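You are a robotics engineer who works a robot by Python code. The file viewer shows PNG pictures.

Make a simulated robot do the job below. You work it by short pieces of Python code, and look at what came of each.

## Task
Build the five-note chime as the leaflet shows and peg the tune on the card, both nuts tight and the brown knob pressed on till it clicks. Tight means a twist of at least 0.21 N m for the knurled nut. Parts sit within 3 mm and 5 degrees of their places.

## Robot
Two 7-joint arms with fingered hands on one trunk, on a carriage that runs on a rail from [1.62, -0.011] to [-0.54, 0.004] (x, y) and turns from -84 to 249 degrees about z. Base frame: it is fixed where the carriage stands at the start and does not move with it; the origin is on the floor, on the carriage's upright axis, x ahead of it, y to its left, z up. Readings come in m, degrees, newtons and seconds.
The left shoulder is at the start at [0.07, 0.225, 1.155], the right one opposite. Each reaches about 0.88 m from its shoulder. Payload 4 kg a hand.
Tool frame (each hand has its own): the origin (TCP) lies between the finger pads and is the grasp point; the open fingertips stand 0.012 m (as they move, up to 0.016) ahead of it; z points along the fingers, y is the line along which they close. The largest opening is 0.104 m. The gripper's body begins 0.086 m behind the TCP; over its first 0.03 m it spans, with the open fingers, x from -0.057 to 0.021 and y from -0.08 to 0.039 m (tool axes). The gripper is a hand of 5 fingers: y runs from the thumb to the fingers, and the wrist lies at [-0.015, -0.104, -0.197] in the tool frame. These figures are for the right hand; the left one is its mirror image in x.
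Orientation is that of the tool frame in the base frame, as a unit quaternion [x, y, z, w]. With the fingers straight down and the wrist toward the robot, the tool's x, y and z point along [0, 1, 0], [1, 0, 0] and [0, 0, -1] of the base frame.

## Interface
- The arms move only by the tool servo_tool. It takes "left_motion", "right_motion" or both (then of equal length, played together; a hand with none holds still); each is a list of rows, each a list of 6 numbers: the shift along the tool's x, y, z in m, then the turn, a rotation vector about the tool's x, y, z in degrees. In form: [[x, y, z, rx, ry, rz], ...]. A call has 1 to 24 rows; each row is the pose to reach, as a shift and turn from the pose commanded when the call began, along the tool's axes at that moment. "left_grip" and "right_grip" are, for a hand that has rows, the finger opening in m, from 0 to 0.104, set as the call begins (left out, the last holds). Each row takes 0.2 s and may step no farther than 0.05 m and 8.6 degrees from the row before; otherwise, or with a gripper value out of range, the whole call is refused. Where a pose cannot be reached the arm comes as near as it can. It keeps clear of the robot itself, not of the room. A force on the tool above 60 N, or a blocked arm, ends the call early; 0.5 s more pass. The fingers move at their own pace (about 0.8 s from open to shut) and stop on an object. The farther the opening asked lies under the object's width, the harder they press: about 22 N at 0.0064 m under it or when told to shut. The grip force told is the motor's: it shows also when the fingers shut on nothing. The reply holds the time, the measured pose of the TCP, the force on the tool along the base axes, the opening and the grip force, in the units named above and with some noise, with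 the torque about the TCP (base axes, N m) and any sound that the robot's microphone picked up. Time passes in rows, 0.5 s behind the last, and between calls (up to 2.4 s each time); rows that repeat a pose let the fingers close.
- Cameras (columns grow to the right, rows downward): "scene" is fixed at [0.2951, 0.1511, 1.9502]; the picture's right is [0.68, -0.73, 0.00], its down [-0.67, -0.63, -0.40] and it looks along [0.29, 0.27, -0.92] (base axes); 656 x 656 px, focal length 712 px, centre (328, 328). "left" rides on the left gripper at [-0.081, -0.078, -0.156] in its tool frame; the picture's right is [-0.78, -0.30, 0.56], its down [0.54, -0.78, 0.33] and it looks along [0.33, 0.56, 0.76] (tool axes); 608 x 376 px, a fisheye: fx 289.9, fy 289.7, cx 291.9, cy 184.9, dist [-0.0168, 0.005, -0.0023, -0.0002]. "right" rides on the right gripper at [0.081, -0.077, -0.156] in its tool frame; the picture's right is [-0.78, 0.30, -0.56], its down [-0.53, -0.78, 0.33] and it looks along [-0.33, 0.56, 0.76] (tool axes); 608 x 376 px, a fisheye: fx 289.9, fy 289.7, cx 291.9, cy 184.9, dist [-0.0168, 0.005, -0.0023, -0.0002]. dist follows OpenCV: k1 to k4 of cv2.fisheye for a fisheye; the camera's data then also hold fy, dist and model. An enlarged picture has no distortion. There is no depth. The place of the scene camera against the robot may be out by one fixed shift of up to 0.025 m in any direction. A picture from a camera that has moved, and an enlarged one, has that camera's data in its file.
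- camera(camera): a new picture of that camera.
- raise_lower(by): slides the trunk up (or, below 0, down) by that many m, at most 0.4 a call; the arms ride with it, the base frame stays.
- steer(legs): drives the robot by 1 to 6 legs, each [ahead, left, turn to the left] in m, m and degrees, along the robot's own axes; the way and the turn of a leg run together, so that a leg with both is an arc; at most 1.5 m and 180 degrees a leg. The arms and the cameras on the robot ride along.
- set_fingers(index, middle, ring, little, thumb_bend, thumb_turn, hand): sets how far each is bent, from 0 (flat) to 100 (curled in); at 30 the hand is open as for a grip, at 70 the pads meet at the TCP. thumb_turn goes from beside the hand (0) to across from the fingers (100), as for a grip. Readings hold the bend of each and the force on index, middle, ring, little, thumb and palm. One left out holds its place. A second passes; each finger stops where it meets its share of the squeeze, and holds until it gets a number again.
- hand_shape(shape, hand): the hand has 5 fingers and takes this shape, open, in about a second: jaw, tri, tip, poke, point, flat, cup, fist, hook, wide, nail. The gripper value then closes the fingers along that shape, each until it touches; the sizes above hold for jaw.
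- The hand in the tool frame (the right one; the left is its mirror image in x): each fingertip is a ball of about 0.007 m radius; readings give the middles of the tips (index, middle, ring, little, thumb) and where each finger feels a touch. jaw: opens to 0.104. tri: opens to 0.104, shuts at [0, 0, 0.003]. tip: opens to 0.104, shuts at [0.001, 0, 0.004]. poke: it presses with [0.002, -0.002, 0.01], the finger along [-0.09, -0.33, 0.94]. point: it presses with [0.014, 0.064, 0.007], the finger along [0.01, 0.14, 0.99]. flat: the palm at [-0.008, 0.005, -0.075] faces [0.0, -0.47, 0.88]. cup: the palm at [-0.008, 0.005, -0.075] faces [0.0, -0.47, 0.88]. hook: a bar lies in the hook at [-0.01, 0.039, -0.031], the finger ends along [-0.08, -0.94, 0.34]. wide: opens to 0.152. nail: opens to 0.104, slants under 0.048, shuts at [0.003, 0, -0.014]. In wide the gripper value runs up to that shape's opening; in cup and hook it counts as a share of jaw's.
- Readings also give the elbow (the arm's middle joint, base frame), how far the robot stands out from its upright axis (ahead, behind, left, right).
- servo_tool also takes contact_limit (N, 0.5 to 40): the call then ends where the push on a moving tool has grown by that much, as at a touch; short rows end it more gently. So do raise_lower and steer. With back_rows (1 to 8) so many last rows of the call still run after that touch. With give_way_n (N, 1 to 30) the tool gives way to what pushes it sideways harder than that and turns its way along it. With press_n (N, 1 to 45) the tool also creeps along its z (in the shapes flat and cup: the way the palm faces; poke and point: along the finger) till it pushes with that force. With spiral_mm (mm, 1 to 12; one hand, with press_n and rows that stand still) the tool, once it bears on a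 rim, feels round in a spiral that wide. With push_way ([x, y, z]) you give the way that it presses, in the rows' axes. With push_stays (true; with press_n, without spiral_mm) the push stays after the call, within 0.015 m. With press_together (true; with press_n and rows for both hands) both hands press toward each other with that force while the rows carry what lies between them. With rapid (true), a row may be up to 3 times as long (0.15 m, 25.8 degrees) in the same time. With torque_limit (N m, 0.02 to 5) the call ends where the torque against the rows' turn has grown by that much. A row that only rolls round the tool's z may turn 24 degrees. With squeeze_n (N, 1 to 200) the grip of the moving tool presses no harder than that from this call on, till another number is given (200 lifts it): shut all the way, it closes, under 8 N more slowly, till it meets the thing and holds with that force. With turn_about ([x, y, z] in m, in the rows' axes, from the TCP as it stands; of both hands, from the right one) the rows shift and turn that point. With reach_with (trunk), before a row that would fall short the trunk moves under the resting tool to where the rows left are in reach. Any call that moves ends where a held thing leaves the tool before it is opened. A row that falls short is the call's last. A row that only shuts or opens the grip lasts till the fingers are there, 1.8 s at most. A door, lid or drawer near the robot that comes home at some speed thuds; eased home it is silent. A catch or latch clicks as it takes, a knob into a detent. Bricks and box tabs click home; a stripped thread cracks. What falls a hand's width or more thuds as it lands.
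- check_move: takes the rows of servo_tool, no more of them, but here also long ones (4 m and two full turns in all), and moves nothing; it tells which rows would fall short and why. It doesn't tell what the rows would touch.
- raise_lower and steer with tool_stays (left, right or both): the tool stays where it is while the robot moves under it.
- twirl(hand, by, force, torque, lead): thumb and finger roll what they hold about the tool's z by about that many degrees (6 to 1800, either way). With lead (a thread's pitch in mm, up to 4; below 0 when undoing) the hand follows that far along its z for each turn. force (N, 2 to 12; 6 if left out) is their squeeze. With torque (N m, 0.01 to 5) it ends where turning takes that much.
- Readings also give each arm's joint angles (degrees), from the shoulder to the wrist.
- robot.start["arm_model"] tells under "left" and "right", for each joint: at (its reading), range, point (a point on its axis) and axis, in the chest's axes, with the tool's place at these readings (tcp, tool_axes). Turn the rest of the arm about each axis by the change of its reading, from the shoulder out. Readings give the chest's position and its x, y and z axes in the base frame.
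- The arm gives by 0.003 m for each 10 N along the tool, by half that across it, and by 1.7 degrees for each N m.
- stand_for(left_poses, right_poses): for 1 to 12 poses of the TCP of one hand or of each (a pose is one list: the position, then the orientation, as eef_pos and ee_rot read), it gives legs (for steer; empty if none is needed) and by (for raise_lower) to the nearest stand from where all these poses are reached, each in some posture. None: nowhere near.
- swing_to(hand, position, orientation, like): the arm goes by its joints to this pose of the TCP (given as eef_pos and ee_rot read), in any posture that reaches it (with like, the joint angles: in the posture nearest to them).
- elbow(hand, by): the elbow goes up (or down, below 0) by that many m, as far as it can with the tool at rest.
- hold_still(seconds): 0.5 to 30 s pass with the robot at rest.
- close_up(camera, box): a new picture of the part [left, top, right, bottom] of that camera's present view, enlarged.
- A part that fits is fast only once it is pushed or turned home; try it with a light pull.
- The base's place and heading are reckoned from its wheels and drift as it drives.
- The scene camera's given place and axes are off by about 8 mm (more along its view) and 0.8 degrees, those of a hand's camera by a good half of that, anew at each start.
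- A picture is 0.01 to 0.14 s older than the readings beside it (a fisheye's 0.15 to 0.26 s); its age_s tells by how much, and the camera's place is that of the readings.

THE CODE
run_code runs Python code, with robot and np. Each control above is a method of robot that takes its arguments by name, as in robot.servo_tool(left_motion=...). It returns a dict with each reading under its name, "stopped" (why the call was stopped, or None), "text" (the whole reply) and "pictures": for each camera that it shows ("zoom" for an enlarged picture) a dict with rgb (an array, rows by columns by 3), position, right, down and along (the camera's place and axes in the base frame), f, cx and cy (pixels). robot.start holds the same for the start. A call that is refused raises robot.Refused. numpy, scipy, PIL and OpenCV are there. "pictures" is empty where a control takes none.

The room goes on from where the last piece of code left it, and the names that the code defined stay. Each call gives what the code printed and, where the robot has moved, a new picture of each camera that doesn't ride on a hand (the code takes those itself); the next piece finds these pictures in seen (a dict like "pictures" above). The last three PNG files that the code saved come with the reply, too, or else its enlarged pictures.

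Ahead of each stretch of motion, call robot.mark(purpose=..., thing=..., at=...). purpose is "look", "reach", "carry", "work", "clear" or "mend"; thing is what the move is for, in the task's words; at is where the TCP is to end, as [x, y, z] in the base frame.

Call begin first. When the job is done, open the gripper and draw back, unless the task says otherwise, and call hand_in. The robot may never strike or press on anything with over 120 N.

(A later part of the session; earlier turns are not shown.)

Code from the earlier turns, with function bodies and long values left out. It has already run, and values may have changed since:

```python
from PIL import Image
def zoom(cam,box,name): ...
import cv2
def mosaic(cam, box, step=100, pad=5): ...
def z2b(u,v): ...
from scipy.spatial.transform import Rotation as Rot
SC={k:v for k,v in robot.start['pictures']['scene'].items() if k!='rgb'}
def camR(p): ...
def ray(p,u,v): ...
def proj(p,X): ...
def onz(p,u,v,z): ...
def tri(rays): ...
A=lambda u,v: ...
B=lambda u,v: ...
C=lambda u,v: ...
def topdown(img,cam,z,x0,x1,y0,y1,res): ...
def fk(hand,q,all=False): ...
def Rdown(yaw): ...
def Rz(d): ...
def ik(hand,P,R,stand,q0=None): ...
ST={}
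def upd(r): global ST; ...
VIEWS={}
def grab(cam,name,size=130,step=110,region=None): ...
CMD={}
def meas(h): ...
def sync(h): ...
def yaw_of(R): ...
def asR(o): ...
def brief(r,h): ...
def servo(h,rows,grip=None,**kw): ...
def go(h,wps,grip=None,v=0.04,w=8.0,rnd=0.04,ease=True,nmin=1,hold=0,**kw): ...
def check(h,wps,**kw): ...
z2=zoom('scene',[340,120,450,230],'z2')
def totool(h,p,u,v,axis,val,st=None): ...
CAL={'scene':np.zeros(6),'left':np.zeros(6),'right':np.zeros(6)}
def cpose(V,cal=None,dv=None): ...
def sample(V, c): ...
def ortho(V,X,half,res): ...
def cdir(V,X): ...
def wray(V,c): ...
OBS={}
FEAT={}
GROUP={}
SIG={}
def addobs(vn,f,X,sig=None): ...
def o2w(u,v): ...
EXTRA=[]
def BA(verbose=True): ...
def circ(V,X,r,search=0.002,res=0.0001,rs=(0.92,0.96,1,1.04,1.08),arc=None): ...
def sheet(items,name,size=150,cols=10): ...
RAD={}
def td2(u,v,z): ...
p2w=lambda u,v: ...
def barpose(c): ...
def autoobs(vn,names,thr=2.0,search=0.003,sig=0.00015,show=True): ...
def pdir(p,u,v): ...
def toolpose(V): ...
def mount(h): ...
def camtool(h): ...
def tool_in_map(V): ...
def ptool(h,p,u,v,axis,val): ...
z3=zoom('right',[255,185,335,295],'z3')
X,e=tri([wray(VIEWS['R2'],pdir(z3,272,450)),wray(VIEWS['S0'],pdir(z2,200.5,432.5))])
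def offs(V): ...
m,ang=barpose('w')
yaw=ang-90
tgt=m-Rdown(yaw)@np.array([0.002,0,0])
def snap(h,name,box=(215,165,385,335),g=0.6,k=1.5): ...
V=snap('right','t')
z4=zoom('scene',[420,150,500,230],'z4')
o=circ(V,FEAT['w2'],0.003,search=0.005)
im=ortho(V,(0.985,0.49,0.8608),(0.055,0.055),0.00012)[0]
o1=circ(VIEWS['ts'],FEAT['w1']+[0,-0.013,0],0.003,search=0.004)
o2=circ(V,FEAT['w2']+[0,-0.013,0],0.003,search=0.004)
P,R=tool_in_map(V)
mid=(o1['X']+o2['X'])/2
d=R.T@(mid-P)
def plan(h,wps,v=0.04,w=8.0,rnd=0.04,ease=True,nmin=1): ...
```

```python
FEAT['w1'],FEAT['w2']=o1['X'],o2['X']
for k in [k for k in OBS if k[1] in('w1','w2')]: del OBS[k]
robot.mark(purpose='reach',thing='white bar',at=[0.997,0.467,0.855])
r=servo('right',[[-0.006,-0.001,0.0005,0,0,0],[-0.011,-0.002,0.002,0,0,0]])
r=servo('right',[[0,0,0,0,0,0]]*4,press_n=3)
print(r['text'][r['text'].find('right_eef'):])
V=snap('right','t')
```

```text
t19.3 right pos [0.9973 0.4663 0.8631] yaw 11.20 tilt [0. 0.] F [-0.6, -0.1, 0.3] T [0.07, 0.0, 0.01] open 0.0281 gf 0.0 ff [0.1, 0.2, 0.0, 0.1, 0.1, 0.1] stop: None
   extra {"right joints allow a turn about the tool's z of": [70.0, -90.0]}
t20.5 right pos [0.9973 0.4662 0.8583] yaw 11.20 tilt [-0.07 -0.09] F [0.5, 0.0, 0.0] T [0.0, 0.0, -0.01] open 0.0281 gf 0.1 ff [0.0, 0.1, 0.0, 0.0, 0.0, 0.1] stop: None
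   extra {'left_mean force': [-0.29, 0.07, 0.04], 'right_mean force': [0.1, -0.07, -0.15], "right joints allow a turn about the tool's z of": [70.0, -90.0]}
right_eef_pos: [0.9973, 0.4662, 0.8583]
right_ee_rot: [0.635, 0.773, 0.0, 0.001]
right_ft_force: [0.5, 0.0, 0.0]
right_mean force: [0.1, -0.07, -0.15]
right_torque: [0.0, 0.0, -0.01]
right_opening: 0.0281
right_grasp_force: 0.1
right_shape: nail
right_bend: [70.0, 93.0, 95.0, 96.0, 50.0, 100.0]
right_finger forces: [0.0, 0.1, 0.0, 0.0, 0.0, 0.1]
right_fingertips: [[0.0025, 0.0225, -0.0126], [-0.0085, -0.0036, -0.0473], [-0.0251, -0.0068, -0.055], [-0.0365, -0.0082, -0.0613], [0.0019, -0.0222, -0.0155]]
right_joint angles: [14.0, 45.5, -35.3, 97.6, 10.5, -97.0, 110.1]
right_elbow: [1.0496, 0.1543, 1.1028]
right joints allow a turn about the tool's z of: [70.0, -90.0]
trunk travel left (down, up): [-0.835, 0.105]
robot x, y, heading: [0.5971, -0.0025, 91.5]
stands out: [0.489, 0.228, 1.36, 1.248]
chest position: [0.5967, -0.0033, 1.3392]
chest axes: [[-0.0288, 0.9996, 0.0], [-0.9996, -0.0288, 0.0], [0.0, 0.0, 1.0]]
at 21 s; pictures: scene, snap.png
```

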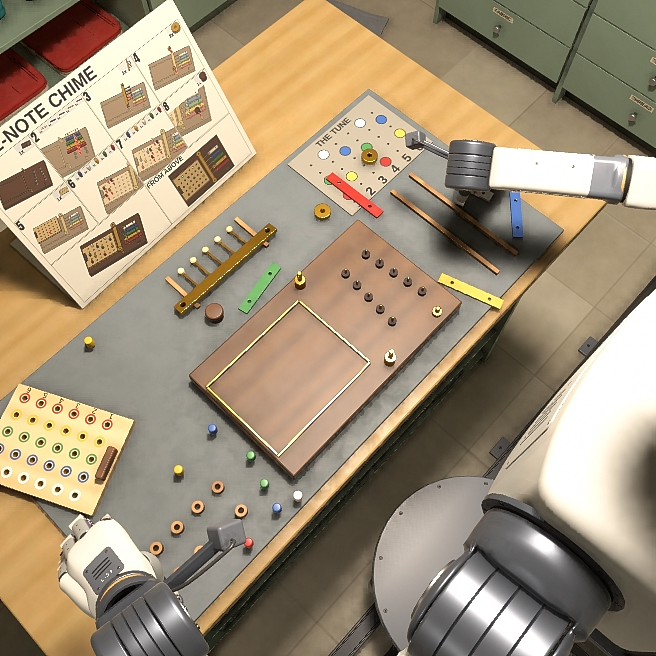

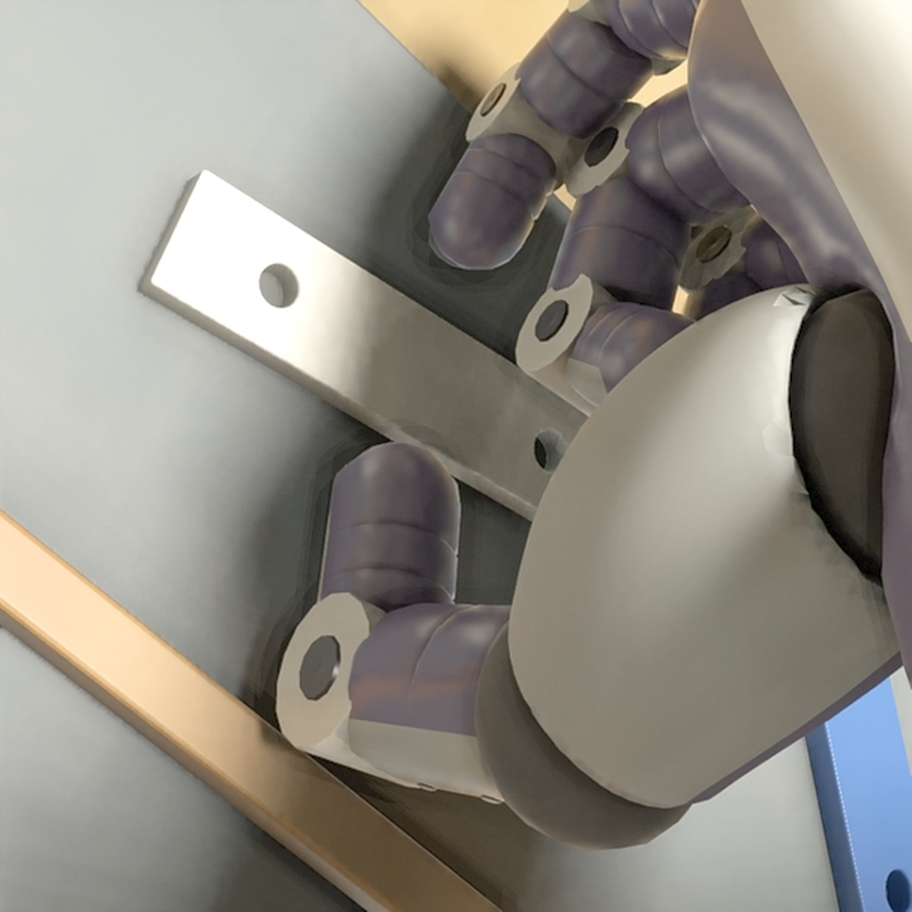

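```python
r=servo('right',[[0,0,0.002,0,0,0]]*8,press_n=3)
print(r['right_fingertips'])
V=snap('right','t')
```

```text
t22.3 right pos [0.9976 0.466  0.853 ] yaw 11.20 tilt [-0.02  0.16] F [2.3, 0.1, 2.8] T [0.01, 0.1, 0.01] open 0.0288 gf 0.0 ff [1.3, 0.0, 0.1, 0.1, 2.0, 0.0] stop: None
   extra {'left_mean force': [-0.01, -0.03, 0.02], 'right_mean force': [0.83, 0.12, 1.95], 'right_touch': [[0.0059, 0.0176, -0.0071], None, None, None, [0.001, -0.0507, -0.0148]], "right joints allow a turn about the tool's z of": [70.0, -90.0]}
[[0.0023, 0.0211, -0.0139], [-0.0085, -0.0036, -0.0473], [-0.0251, -0.0068, -0.055], [-0.0365, -0.0082, -0.0613], [0.0019, -0.0222, -0.0155]]
at 22 s; pictures: scene, snap.png
```

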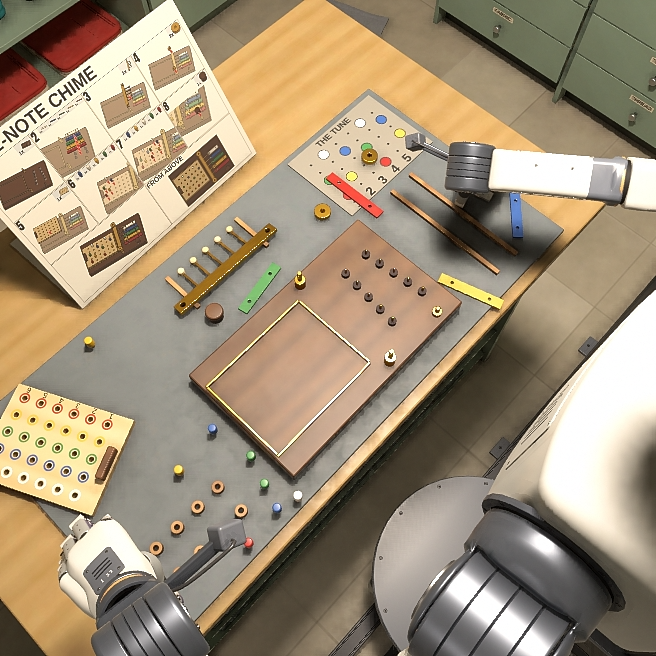

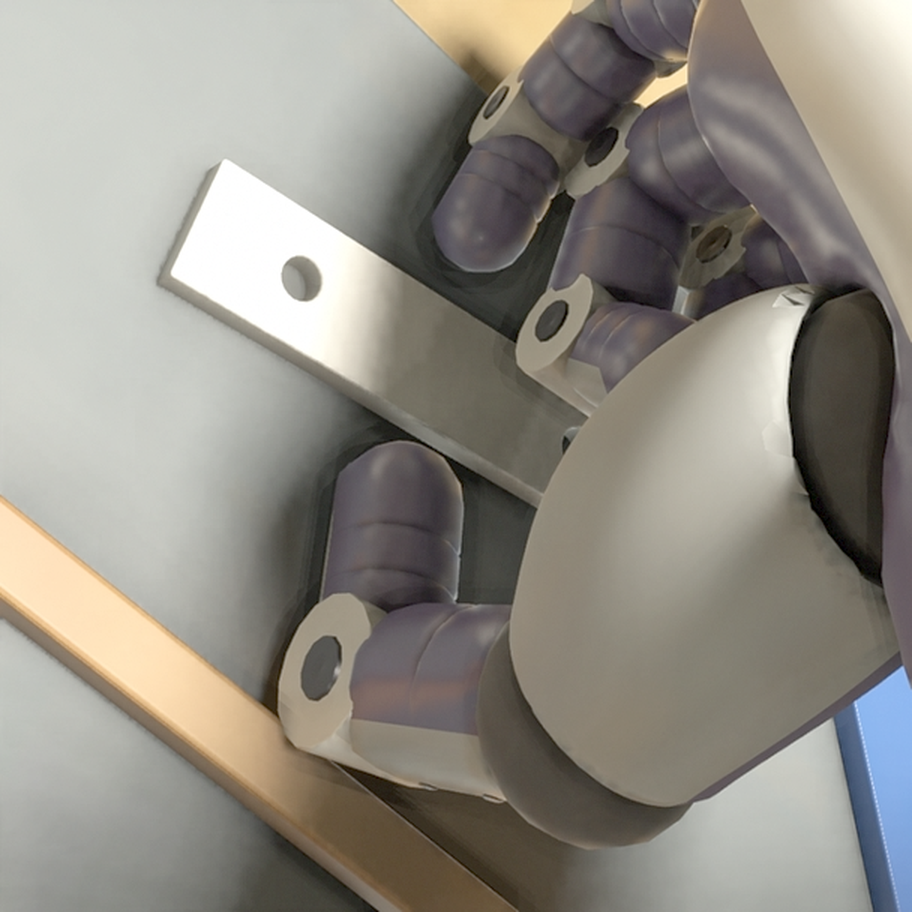

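```python
robot.mark(purpose='reach',thing='white bar',at=[0.9976,0.466,0.853])
r=servo('right',[[0,0,0,0,0,0]]*4,grip=0.0,press_n=3,squeeze_n=5)
print(r['right_fingertips'])
V=snap('right','Wgrasp')
```

```text
t23.7 right pos [0.9966 0.4664 0.8518] yaw 11.20 tilt [ 0.09 -0.07] F [0.2, -1.2, 3.5] T [-0.04, -0.02, 0.01] open 0.0149 gf 5.8 ff [5.7, 0.0, 0.0, 0.0, 6.2, 0.0] stop: None
   extra {'left_mean force': [-0.06, 0.19, 0.01], 'right_mean force': [0.57, -0.19, 2.67], 'right_touch': [[0.0007, 0.0089, -0.0088], None, None, None, [0.0008, -0.0103, -0.0096]], "right joints allow a turn about the tool's z of": [70.0, -90.0]}
[[0.0039, 0.0132, -0.0146], [-0.0097, -0.0037, -0.0512], [-0.0255, -0.0068, -0.0583], [-0.0355, -0.0079, -0.0658], [0.0031, -0.0167, -0.0158]]
at 24 s; pictures: scene, snap.png
```

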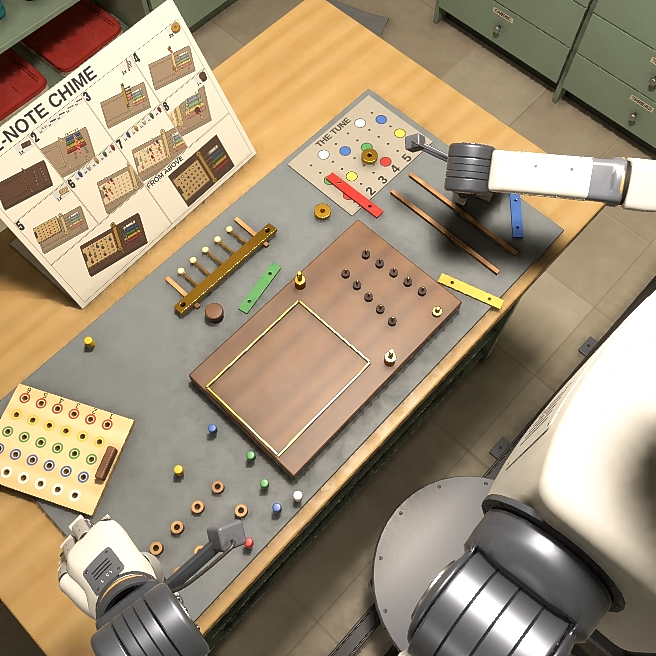

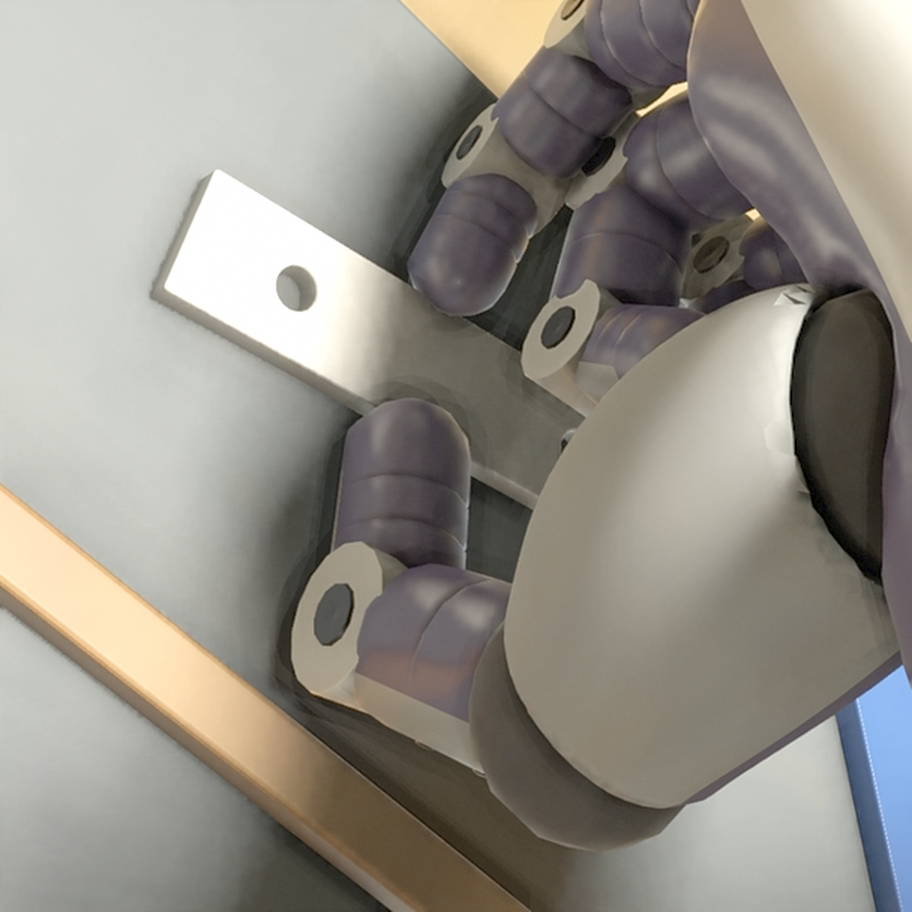

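```python
robot.mark(purpose='carry',thing='white bar',at=[0.997,0.466,0.885])
r=servo('right',[[0,0,-z,0,0,0] for z in (0.004,0.012,0.020,0.028,0.033,0.034)])
print(r['right_fingertips'])
V=snap('right','Wlift')
a=VIEWS['Wgrasp']['tiles'][0]['rgb'].astype(float); b=V['tiles'][0]['rgb'].astype(float)
Image.fromarray((255*((a+b)/510)**0.6).astype(np.uint8)).resize((912,912),Image.LANCZOS).save('blend.png')
```

```text
t25.1 right pos [0.9956 0.4664 0.8839] yaw 11.20 tilt [-0.07 -0.09] F [0.8, 0.9, -0.3] T [-0.01, 0.02, 0.03] open 0.0134 gf 4.3 ff [4.0, 0.0, 0.0, 0.0, 4.1, 0.1] stop: None
   extra {'right_touch': [[-0.0002, 0.0078, -0.0094], None, None, None, [0.0005, -0.0098, -0.0095]], "right joints allow a turn about the tool's z of": [70.0, -90.0]}
[[0.0032, 0.0123, -0.0133], [-0.0092, -0.0037, -0.0571], [-0.0252, -0.0053, -0.0642], [-0.0372, -0.0065, -0.0695], [0.0029, -0.0159, -0.0153]]
at 25 s; pictures: scene, snap.png, blend.png
```

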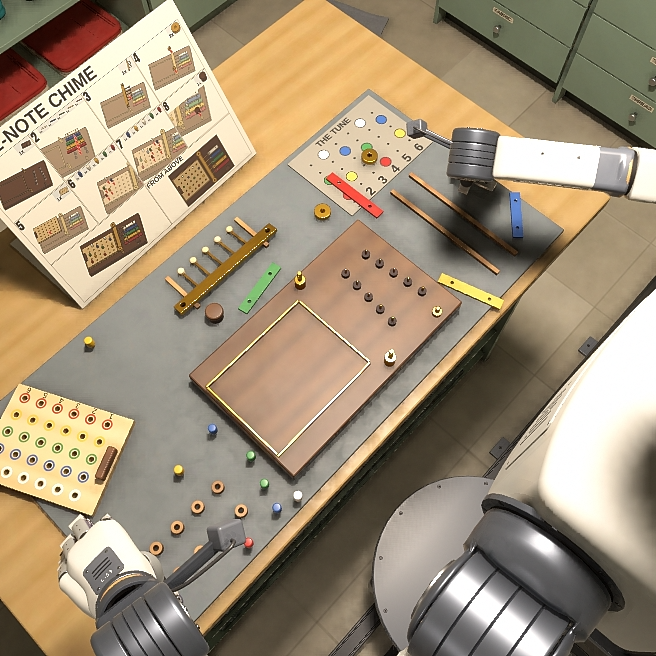

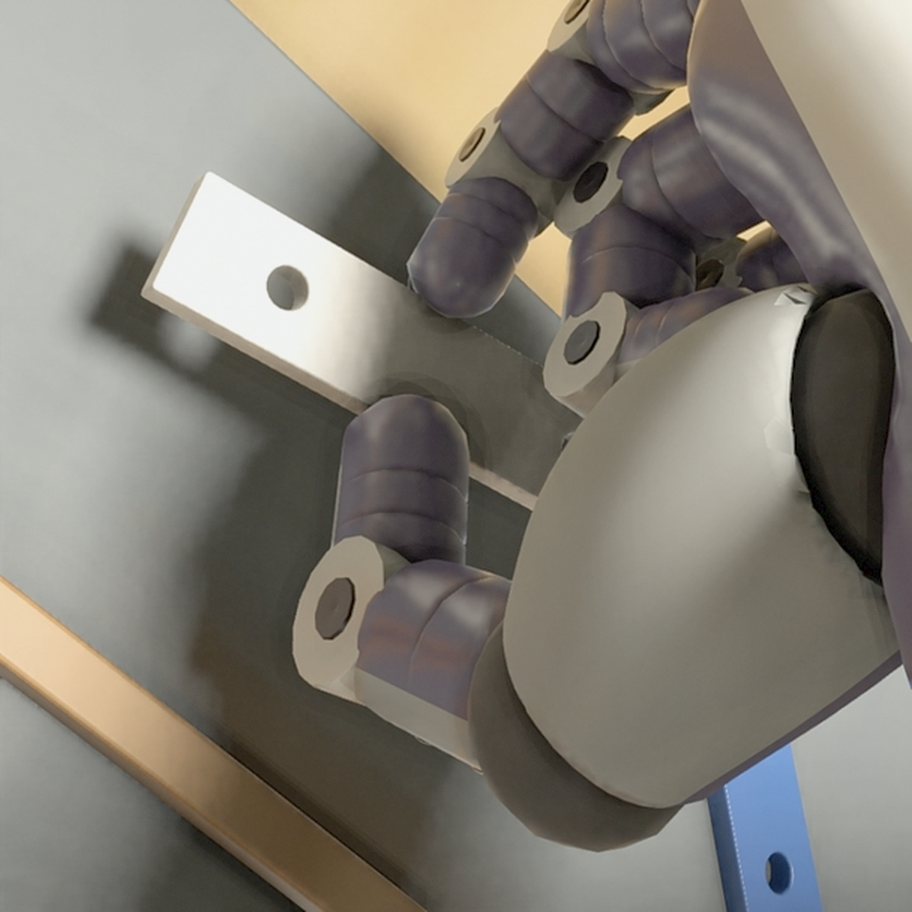

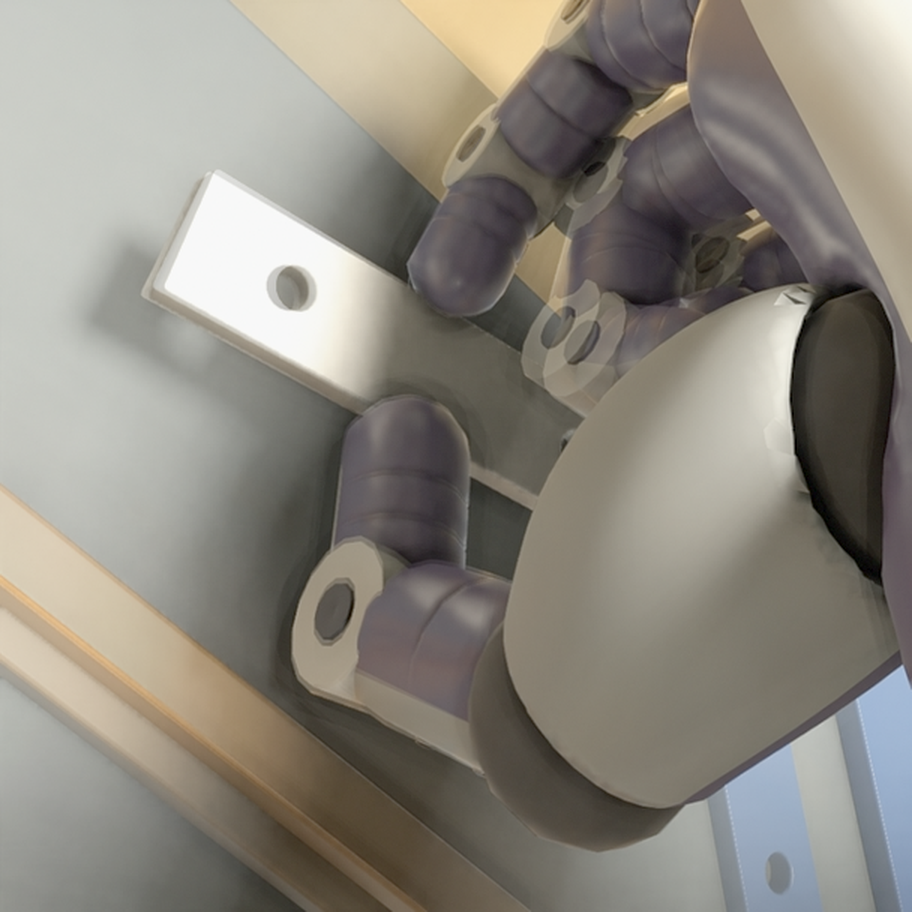

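```python
import inspect
src_ps="ps=np.r_[[.015]*3,[.009]*3,([.003]*3+[.005]*3)*2,([.0005]*3+[.0017]*3)*len(hv)]"
def BA(verbose=True,its=6):
    fs=sorted({f for _,f in OBS})
    for f in fs:
        if f not in FEAT: FEAT[f]=tri([wray(VIEWS[vn],c) for (vn,g),c in OBS.items() if g==f])[0]
    vs=sorted({vn for vn,_ in OBS}); hv=[v for v in vs if VIEWS[v]['cam']!='scene']
    cams=['scene','left','right']; gs=sorted({GROUP[f] for f in fs if f in GROUP})
    fi={f:i for i,f in enumerate(fs)}
    x0=np.r_[np.concatenate([CAL[c] for c in cams]),np.concatenate([VIEWS[v].get('dv',np.zeros(6)) for v in hv]),np.concatenate([FEAT[f] for f in fs]),[np.mean([FEAT[f][2] for f in fs if GROUP.get(f)==g]) for g in gs]]
    nf0=18+6*len(hv); ng0=nf0+3*len(fs)
    per={v:[(fi[f],c,SIG[(vn,f)]) for (vn,f),c in OBS.items() if vn==v] for v in vs}
    per={v:(np.array([a for a,_,_ in L]),np.array([c for _,c,_ in L]),np.array([s for _,_,s in L])) for v,L in per.items()}
    gi=np.array([[fi[f],gs.index(GROUP[f])] for f in fs if f in GROUP],int).reshape(-1,2)
    ps=np.r_[[.015]*3,[.009]*3,([.0035]*3+[.005]*3)*2,np.concatenate([np.array([.0008]*3+[.002]*3)*VIEWS[v].get('loose',1) for v in hv])]
    def res(x,split=False):
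        F=x[nf0:ng0].reshape(-1,3); out=[]; d={}
        for v in vs:
            V=VIEWS[v]; k=cams.index(V['cam'])
            P,R=cpose(V,x[6*k:6*k+6],x[18+6*hv.index(v):24+6*hv.index(v)] if v in hv else np.zeros(6))
            idx,c,s=per[v]; e=np.cross((F[idx]-P)@R,c); d[v]=e; out.append((e/s[:,None]).ravel())
        if split: return d
        out.append(x[:nf0]/ps)
        if len(gi): out.append((F[gi[:,0],2]-x[ng0:][gi[:,1]])/0.0002)
        for ex in EXTRA: out.append(np.atleast_1d(ex(lambda f:F[fi[f]],{c:x[6*i:6*i+6] for i,c in enumerate(cams)})))
        return np.concatenate(out)
    x=x0.copy(); nob=3*len(OBS)
    for it in range(its):
        r0=res(x); J=np.empty((len(r0),len(x)))
        for j in range(len(x)):
            xx=x.copy(); xx[j]+=1e-6; J[:,j]=(res(xx)-r0)/1e-6
        w=np.ones(len(r0))
        if it>0: w[:nob]=np.repeat(1/np.sqrt(1+(np.linalg.norm(r0[:nob].reshape(-1,3),axis=1)/2)**2),3)
        Jw=J*w[:,None]; Hs=Jw.T@Jw+1e2*np.eye(len(x)); x+=-np.linalg.solve(Hs,Jw.T@(r0*w))
    sd=np.sqrt(np.diag(np.linalg.inv(Hs)))
    for i,c in enumerate(cams): CAL[c]=x[6*i:6*i+6]
    for i,v in enumerate(hv): VIEWS[v]['dv']=x[18+6*i:24+6*i]
    for f in fs: FEAT[f]=x[nf0+3*fi[f]:nf0+3*fi[f]+3]
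    if verbose:
        for i,c in enumerate(cams): print(c,np.round(CAL[c][:3]*1000,1),np.round(np.degrees(CAL[c][3:]),2),'sd',np.round(sd[6*i:6*i+3]*1000,1),np.round(np.degrees(sd[6*i+3:6*i+6]),2))
        for v,e in res(x,True).items():
            n=np.linalg.norm(e,axis=1)*1000; dv=VIEWS[v].get('dv',np.zeros(6))
            print(v,len(n),'med %.2f max %.2f'%(np.median(n),n.max()),fs[per[v][0][n.argmax()]],'dv',np.round(dv[:3]*1000,1),np.round(np.degrees(dv[3:]),2))
        print({g:round(float(x[ng0+i]),4) for i,g in enumerate(gs)},'cam in tool',camtool('right')[0],camtool('left')[0])
VIEWS['R2']['loose']=1.5; VIEWS['R3']['loose']=2
# the grasp view ties the hand camera to the mat that the nails touch
g=VIEWS['Wgrasp']; 
EXTRA.append(lambda F,c:(F('b1')[2]-0.865)/0.0005)
BA()
wl,wr=FEAT['pinwL'],FEAT['pinwR']; print(wl,wr)
```

```text
scene [ 1.6 21.  18.4] [ 0.25 -0.29 -0.39] sd [2.1 2.  4.2] [0.09 0.09 0.16]
left [ 2.3 -0.7 -3.6] [0.09 0.19 0.36] sd [2.2 1.7 1.5] [0.15 0.13 0.16]
right [ 0.3 -2.  -6.3] [ 0.12  0.18 -0.18] sd [1.4 1.8 1.3] [0.13 0.11 0.15]
L1 37 med 0.06 max 1.02 nutA dv [ 0.2 -0.1  0.1] [-0.03  0.   -0.06]
R1 42 med 0.03 max 0.56 c51 dv [ 0.3  0.2 -0.2] [ 0.05 -0.05 -0.09]
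R2 55 med 0.04 max 0.92 c34 dv [-1.5 -0.1  1. ] [-0.04  0.13  0.15]
R3 16 med 0.01 max 0.22 c34 dv [0.6 0.  0.1] [-0.04 -0.12  0.19]
S0 55 med 0.03 max 0.25 c21 dv [0. 0. 0.] [0. 0. 0.]
S1 20 med 0.02 max 0.61 fNE dv [0. 0. 0.] [0. 0. 0.]
{'bar': 0.8648, 'board': 0.8723, 'card': 0.8628, 'grom': 0.8979, 'pin': 0.9094} cam in tool [ 0.0847 -0.0786 -0.1607] [-0.085  -0.0792 -0.1562]
[0.7025 0.4983 0.9094] [0.7514 0.4983 0.9094]
at 25 s; pictures: none, as the robot has not moved
```

```python
c=(wl+wr)/2; tgt=np.array([c[0]+0.002,c[1]+0.001,0.9085])
robot.mark(purpose='carry',thing='white bar',at=[float(x) for x in tgt])
r=go('right',[((0.97,0.47,0.935),18),((0.76,0.498,0.935),84),(tgt,90)],v=0.035,w=7.5,rnd=0.03)
vR=grab('right','R4',region=(60,120,380,376))
V=snap('right','t')
```

```text
t28.9 right pos [0.7289 0.499  0.9074] yaw 90.11 tilt [-0.11 -0.  ] F [-0.1, 0.2, -0.6] T [0.02, 0.02, 0.0] open 0.0135 gf 5.4 ff [3.9, 0.1, 0.0, 0.1, 3.9, 0.1] stop: None
   extra {'right_touch': [[-0.0006, 0.0082, -0.0088], None, None, None, [0.0005, -0.0102, -0.008]], "right joints allow a turn about the tool's z of": [60.0, -230.0]}
R4 9 tiles 12.7s [0.6488 0.4212 1.0637]
at 29 s; pictures: scene, snap.png
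```

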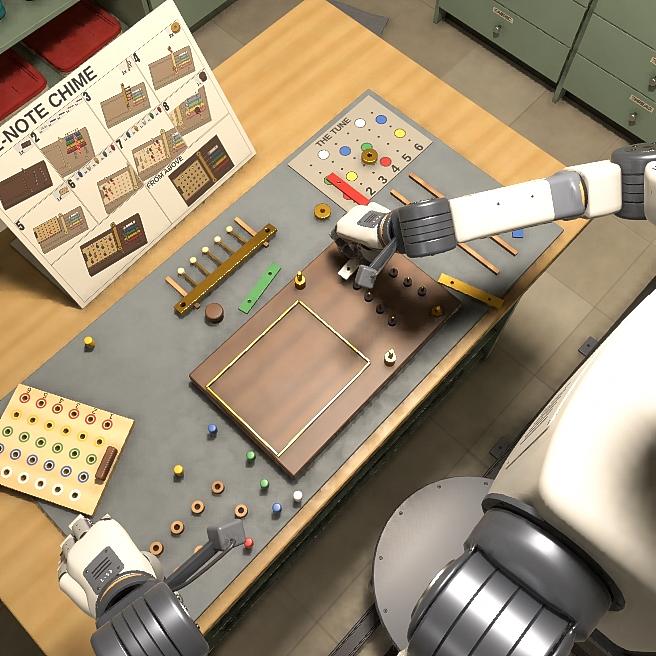

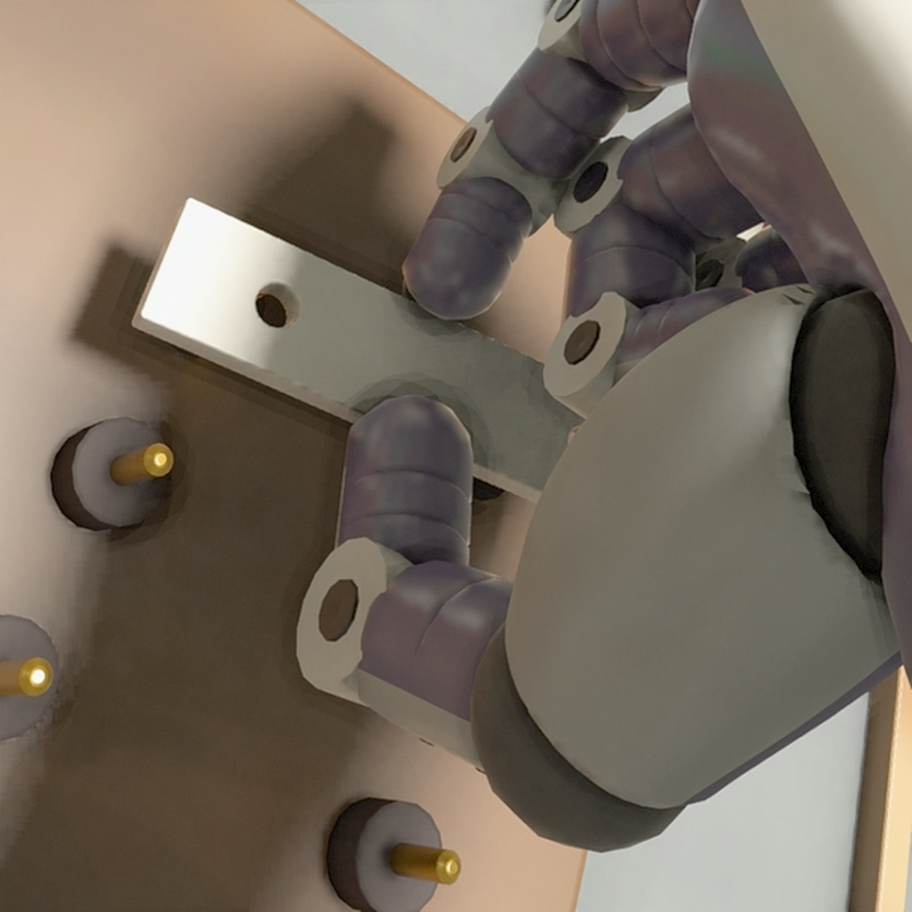

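```python
def scz(name,X,size=110):
    P,R=cpose(VIEWS['S0']); c=(np.array(X)-P)@R; u=328+711.7*c[0]/c[2]; v=328+711.7*c[1]/c[2]
    x=int(np.clip(u-size/2,0,656-size)); y=int(np.clip(v-size/2,0,656-size))
    z=robot.close_up(camera='scene',box=[x,y,x+size,y+size])['pictures']['zoom']
    VIEWS[name]=dict(cam='scene',full=SC,tiles=[z],name=name); return VIEWS[name]
S=scz('ts',(0.715,0.49,0.915),90)
for c in 'wbgyr':
    for s in 'LR': RAD['pin'+c+s]=0.001
GR=['gr'+c+s for c in 'wbgyr' for s in 'LR']
def gam(im,g=0.6): return (255*(im/255.)**g).astype(np.uint8)
ims=[gam(ortho(v,(0.725,0.48,0.9205),(0.055,0.05),0.00012)[0]) for v in(S,vR)]
Image.fromarray(np.hstack(ims)).save('o1.png')
autoobs('R4',GR[2:]+['g2'],thr=1.8,search=0.004)
```

```text
at 29 s; pictures: o1.png, sh.png
```

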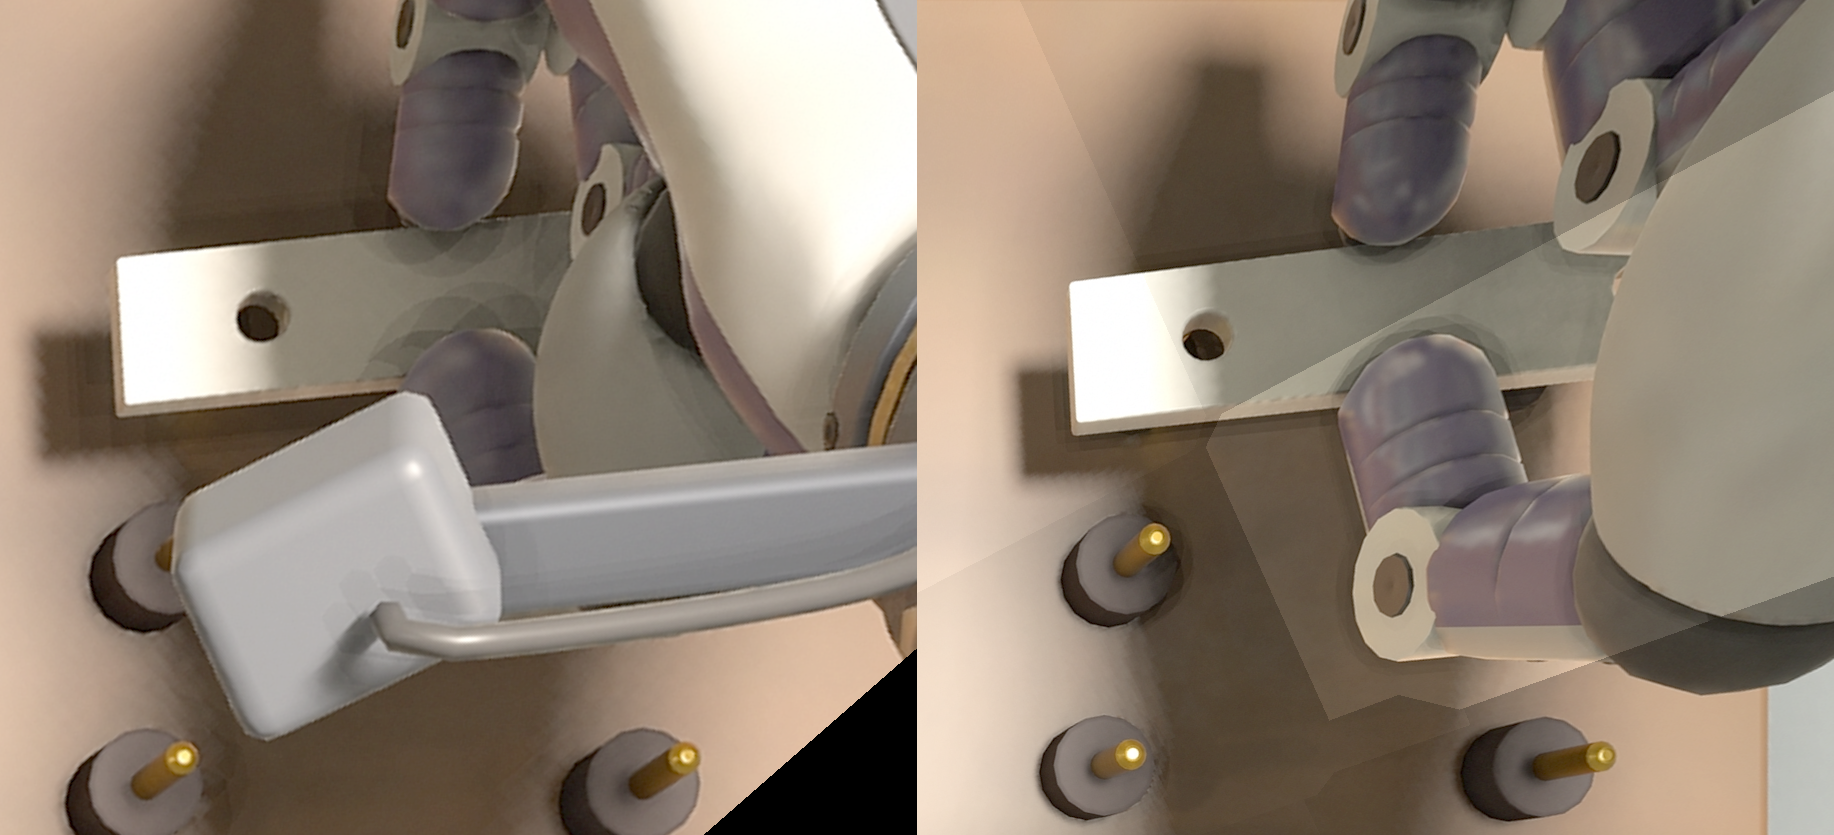

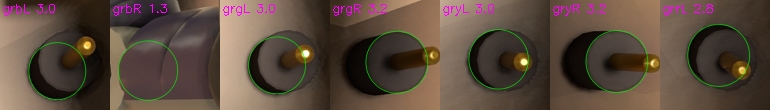

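```python
for k in [k for k in OBS if k[0]=='R4']: del OBS[k]
PINS=['pin'+c+s for c in 'wbgyr' for s in 'LR']
items=[]
for f in PINS:
    RAD[f]=0.0019
    for vn in('S0','R2','R4'):
        if vn=='R4' and (f[3]=='w' or f=='pinbR'): continue
        o=circ(VIEWS[vn],FEAT[f]-[0,0,0.0005],0.0019,search=0.0008 if vn!='R4' else 0.004,res=0.00006,rs=(0.95,1,1.05))
        if o: items.append(('%s %s %.1f'%(vn,f[3:],o['score']),o['vis'])); addobs(vn,f,o['X'],0.00015)
sheet(items,'sh',size=120,cols=13)
BA()
print([np.round(FEAT[f],4) for f in PINS])
```

```text
scene [ 1.7 20.4 13.9] [ 0.28 -0.32 -0.41] sd [2.1 1.9 3.5] [0.08 0.08 0.15]
left [ 0.8 -0.9 -4.2] [0.09 0.2  0.32] sd [2.  1.6 1.5] [0.15 0.13 0.15]
right [ 0.9 -4.4 -6.8] [ 0.19  0.15 -0.25] sd [1.2 1.4 1.1] [0.12 0.11 0.14]
L1 37 med 0.07 max 1.02 nutA dv [ 0.1 -0.1  0.2] [-0.02 -0.   -0.06]
R1 42 med 0.03 max 0.58 c51 dv [ 1.2 -0.1  0.1] [ 0.04 -0.09 -0.17]
R2 55 med 0.05 max 0.94 c34 dv [-1.  -0.7  0.7] [-0.03  0.1   0.07]
R3 16 med 0.02 max 0.22 c34 dv [ 0.9  0.6 -0.4] [-0.   -0.11  0.12]
R4 6 med 0.07 max 0.11 pinbL dv [-1.1  0.4  0. ] [-0.01  0.04  0.15]
S0 55 med 0.03 max 0.25 c21 dv [0. 0. 0.] [0. 0. 0.]
S1 20 med 0.02 max 0.59 fNE dv [0. 0. 0.] [0. 0. 0.]
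{'bar': 0.8648, 'board': 0.872, 'card': 0.8629, 'grom': 0.8979, 'pin': 0.9091} cam in tool [ 0.0857 -0.0767 -0.1622] [-0.0842 -0.0789 -0.1576]
[array([0.7034, 0.4999, 0.9091]), array([0.7528, 0.5   , 0.9091]), array([0.7005, 0.4718, 0.9091]), array([0.7558, 0.4719, 0.9091]), array([0.6975, 0.4437, 0.9092]), array([0.7589, 0.4438, 0.9091]), array([0.6946, 0.4157, 0.9092]), array([0.7619, 0.4158, 0.9091]), array([0.6917, 0.3876, 0.9092]), array([0.7649, 0.3877, 0.9092])]
at 29 s; pictures: sh.png
```

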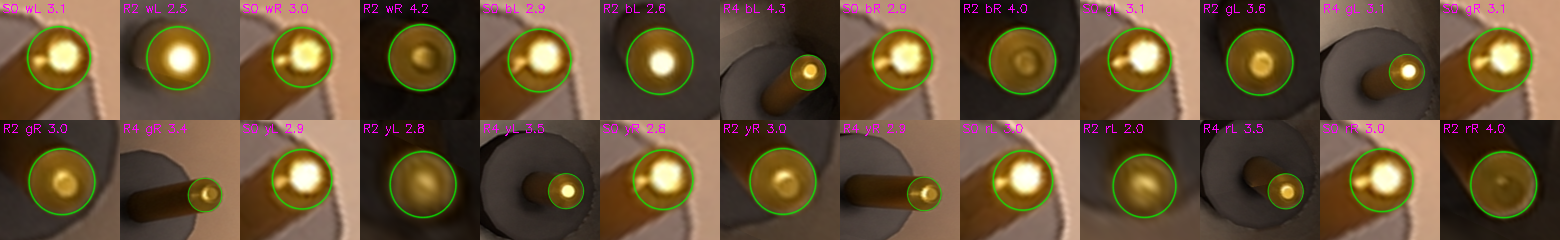

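```python
from scipy.optimize import minimize
from scipy.ndimage import map_coordinates
def virt(V,X,half,res):
    # virtual pinhole picture of V looking at X; res = m per px at X
    P,R=cpose(V); a=np.array(X)-P; D=np.linalg.norm(a); a/=D
    up=np.array([0,1.,0]); rt=np.cross(a,up); rt/=np.linalg.norm(rt); dn=np.cross(a,rt)
    M=np.array([rt,dn,a]).T; f=D/res; n=int(half/res)
    gx,gy=np.meshgrid(np.arange(-n,n+1)/f,np.arange(-n,n+1)/f)
    img,ok=sample(V,np.stack([gx,gy,np.ones_like(gx)],-1)@M.T@R)
    return dict(img=img,ok=ok,P=P,M=M,f=f,n=n)
def vproj(vv,W):
    c=(W-vv['P'])@vv['M']; return c[...,:2]/c[...,2:]*vv['f']+vv['n']
def seg(a,b,step=0.0007):
    a=np.array(a,float);b=np.array(b,float);n=max(2,int(np.linalg.norm(b-a)/step)); t=np.linspace(0,1,n)[:,None]
    return np.c_[a+(b-a)*t,np.tile((b-a)/np.linalg.norm(b-a),(n,1))]
def arc(c,r,a0=0,a1=360,step=0.0005):
    n=max(8,int(np.radians(abs(a1-a0))*r/step)); t=np.radians(np.linspace(a0,a1,n))
    return np.c_[c[0]+r*np.cos(t),c[1]+r*np.sin(t),np.full(n,c[2]),-np.sin(t),np.cos(t),np.zeros(n)]
def poseR(p): return Rot.from_euler('ZYX',[p[3],p[4],p[5]],degrees=True).as_matrix()
def edgefit(vvs,models,p0,free=(0,1,2,3,4,5),blurs=(5,2.5,1.2),prior=None,name='fit',starts=1):
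    sc=np.array([.001,.001,.001,1,1,1.]); free=list(free); p=np.array(p0,float)
    for b in blurs:
        G=[]
        for vv in vvs:
            g=cv2.GaussianBlur(np.sqrt(vv['img'].astype(np.float32)+8)*16,(0,0),1.0)
            gx=cv2.Sobel(g,cv2.CV_32F,1,0,ksize=3)/8; gy=cv2.Sobel(g,cv2.CV_32F,0,1,ksize=3)/8
            T=np.stack([(gx*gx).sum(-1),(gx*gy).sum(-1),(gy*gy).sum(-1)],-1)
            T=T/((T[...,0]+T[...,2]+4)**0.7)[...,None]
            T*=cv2.erode(vv['ok'].astype(np.uint8),np.ones((9,9),np.uint8))[...,None]
            G.append(cv2.GaussianBlur(T,(0,0),b*0.7))
        def cost(x):
            q=p.copy(); q[free]=p[free]+x*sc[free]; R=poseR(q); s=0;n=0
            for vv,m,T in zip(vvs,models,G):
                W=m[:,:3]@R.T+q[:3]; uv=vproj(vv,W); t=vproj(vv,W+0.0002*m[:,3:]@R.T)-uv; t/=np.linalg.norm(t,axis=1,keepdims=True)
                v=[map_coordinates(T[...,k],[uv[:,1],uv[:,0]],order=1) for k in range(3)]
                s+=(v[0]*t[:,1]**2-2*v[1]*t[:,0]*t[:,1]+v[2]*t[:,0]**2).sum(); n+=len(m)
            c=-s/n
            if prior is not None: c+=0.01*(((q-np.array(p0))/np.array(prior))**2).sum()
            return c
        best=None
        for k in range(starts if b==blurs[0] else 1):
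            x0=np.zeros(len(free))+(np.random.randn(len(free))*1.0 if k else 0)
            o=minimize(cost,x0,method='Nelder-Mead',options=dict(initial_simplex=np.vstack([x0,x0+np.eye(len(free))*b*0.2]),xatol=0.01,fatol=1e-5,maxfev=2500))
            if best is None or o.fun<best.fun: best=o
        p[free]+=best.x*sc[free]
    R=poseR(p); out=[]
    for vv,m in zip(vvs,models):
        im=gam(vv['img']).copy()
        for u,v in vproj(vv,m[:,:3]@R.T+p[:3]): cv2.circle(im,(int(u*16),int(v*16)),14,(0,255,0),-1,cv2.LINE_AA,4)
        out.append(im)
    Hh=max(o.shape[0] for o in out)
    Image.fromarray(np.hstack([np.pad(o,((0,Hh-o.shape[0]),(0,0),(0,0))) for o in out])).save(name+'.png')
    print('fit',p[:3],np.round(p[3:],2),'score %.2f'%-best.fun)
    return p
HS={c:np.linalg.norm(FEAT['pin'+c+'L']-FEAT['pin'+c+'R']) for c in 'wbgyr'}
print(HS)
# bar sizes from the scene picture
def barsize(c,vn='S0',m=None,ang=None):
    if m is None: m,ang=barpose(c)
    res=0.0001; R=Rz(ang); gx,gy=np.meshgrid(np.arange(-700,701)*res,np.arange(-150,151)*res)
    W=np.stack([gx,gy,0*gx],-1)@R.T+m; P,Rc=cpose(VIEWS[vn]); im=sample(VIEWS[vn],(W-P)@Rc)[0]
    return im
ims=[barsize(c) for c in 'bgyr']
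im=np.vstack(ims).copy()
for x in range(0,1401,100): cv2.line(im,(x,0),(x,im.shape[0]),(0,255,255),1)
Image.fromarray(im).save('o1.png')
```

```text
{'w': np.float64(0.049382675951751394), 'b': np.float64(0.05534878706870132), 'g': np.float64(0.061343142485630386), 'y': np.float64(0.06733414704872707), 'r': np.float64(0.07328057075160718)}
at 29 s; pictures: o1.png
```

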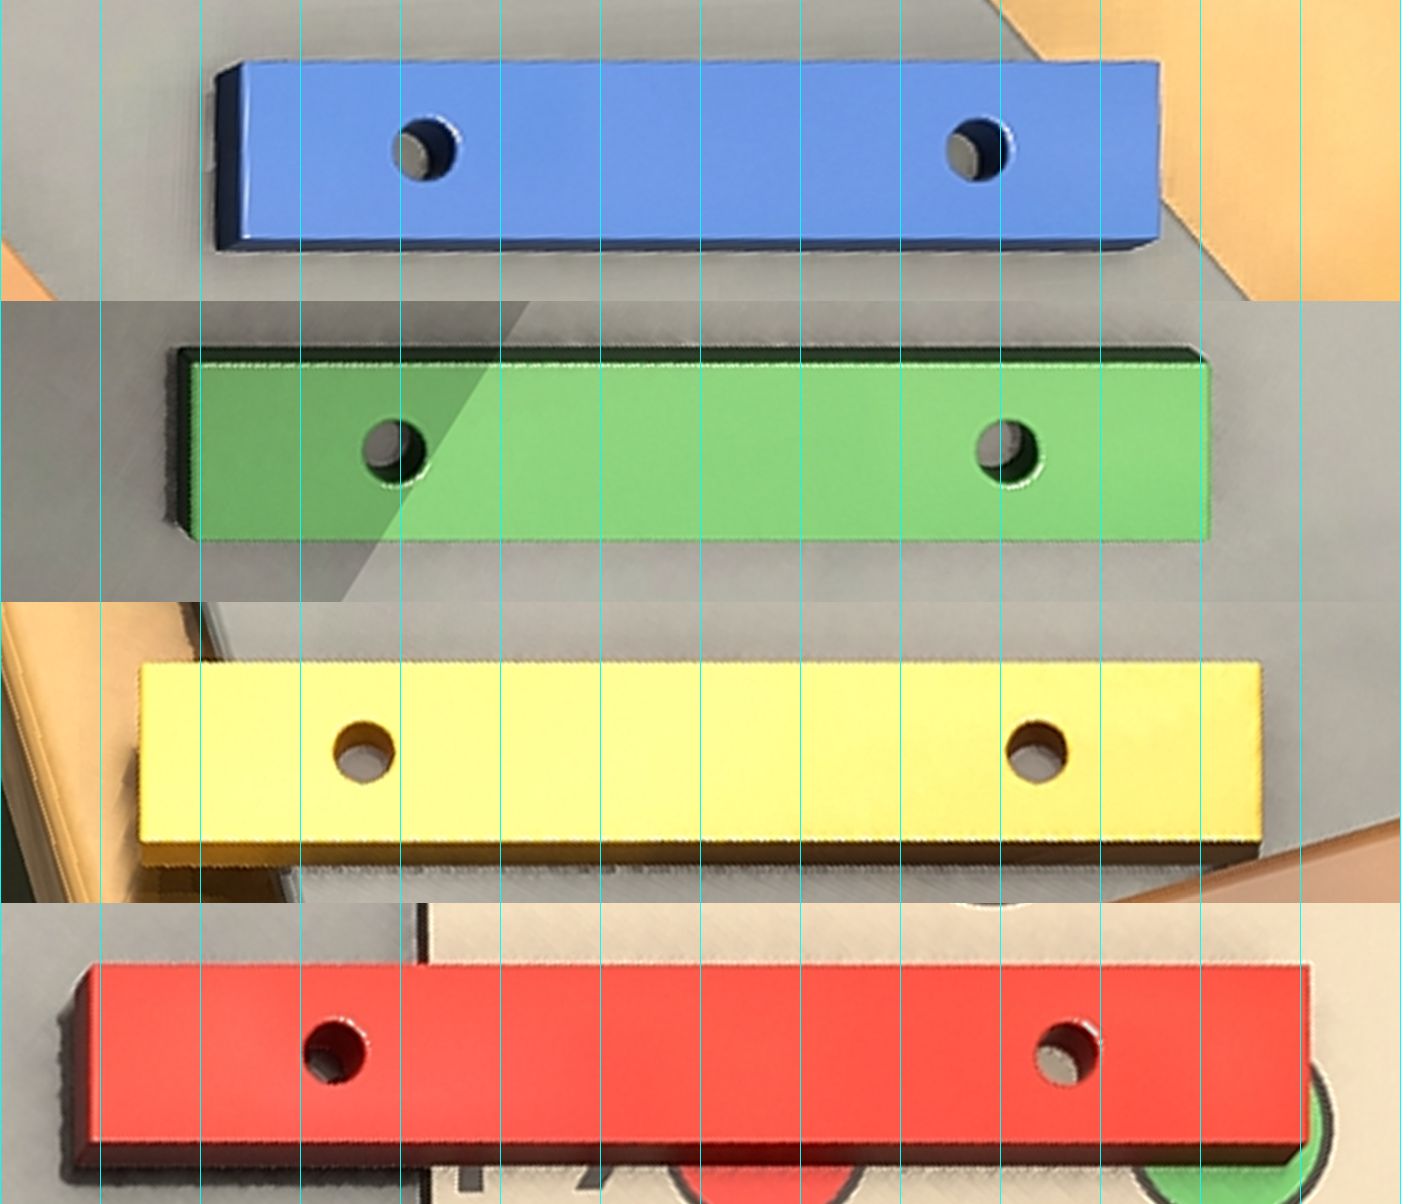

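```python
BL=dict(w=.082,b=.092,g=.102,y=.112,r=.122)
def barmodel(c,kind):
    L=BL[c]/2; w=0.009; h=HS[c]/2; t=0.0047
    m=[seg((-L,-w,0),(-L,w,0)),arc((-h,0,0),0.00315),seg((-L,w,0),(-0.008,w,0)),seg((-L,-w,0),(-0.011,-w,0)),seg((-L,-w,-t),(-0.011,-w,-t))]
    if kind=='hand': m+=[seg((0.006,w,0),(0.017,w,0)),seg((0.012,-w,0),(0.02,-w,0)),seg((0.012,-w,-t),(0.02,-w,-t))]
    else: m+=[seg((0.006,w,0),(0.014,w,0))]
    return np.vstack(m)
X0=(0.718,0.5,0.917)
vvs=[virt(vR,X0,0.04,0.0001),virt(S,X0,0.04,0.0001)]
ms=[barmodel('w','hand'),barmodel('w','scene')]
p=edgefit(vvs,ms,[0.7265,0.501,0.9185,3,-7,0],starts=4)
def barreport(c,p):
    R=poseR(p); h=HS[c]/2
    for s,k in(('L',-1),('R',1)):
        X=p[:3]+R@[k*h,0,-0.0047]; print(s,'hole bottom - pin (mm)',np.round((X-FEAT['pin'+c+s])*1000,2))
barreport('w',p)
P,R=tool_in_map(vR); print('tool',P,yaw_of(R),'bar in tool',R.T@(p[:3]-P))
p1=edgefit(vvs[:1],ms[:1],p,name='fit1',blurs=(2,1.2)); barreport('w',p1)
```

```text
fit [0.7287 0.5021 0.9117] [-0.23  3.44 -3.59] score 1.20
L hole bottom - pin (mm) [ 0.43  1.94 -0.64]
R hole bottom - pin (mm) [ 0.34  1.66 -3.6 ]
tool [0.7292 0.4983 0.9086] 90.21909471155661 bar in tool [ 0.0004  0.0038 -0.0031]
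fit [0.7277 0.5007 0.9146] [ 0.6   4.93 -5.26] score 1.38
L hole bottom - pin (mm) [-0.72  0.11  2.89]
R hole bottom - pin (mm) [-0.9   0.55 -1.36]
at 29 s; pictures: fit.png, fit1.png
```

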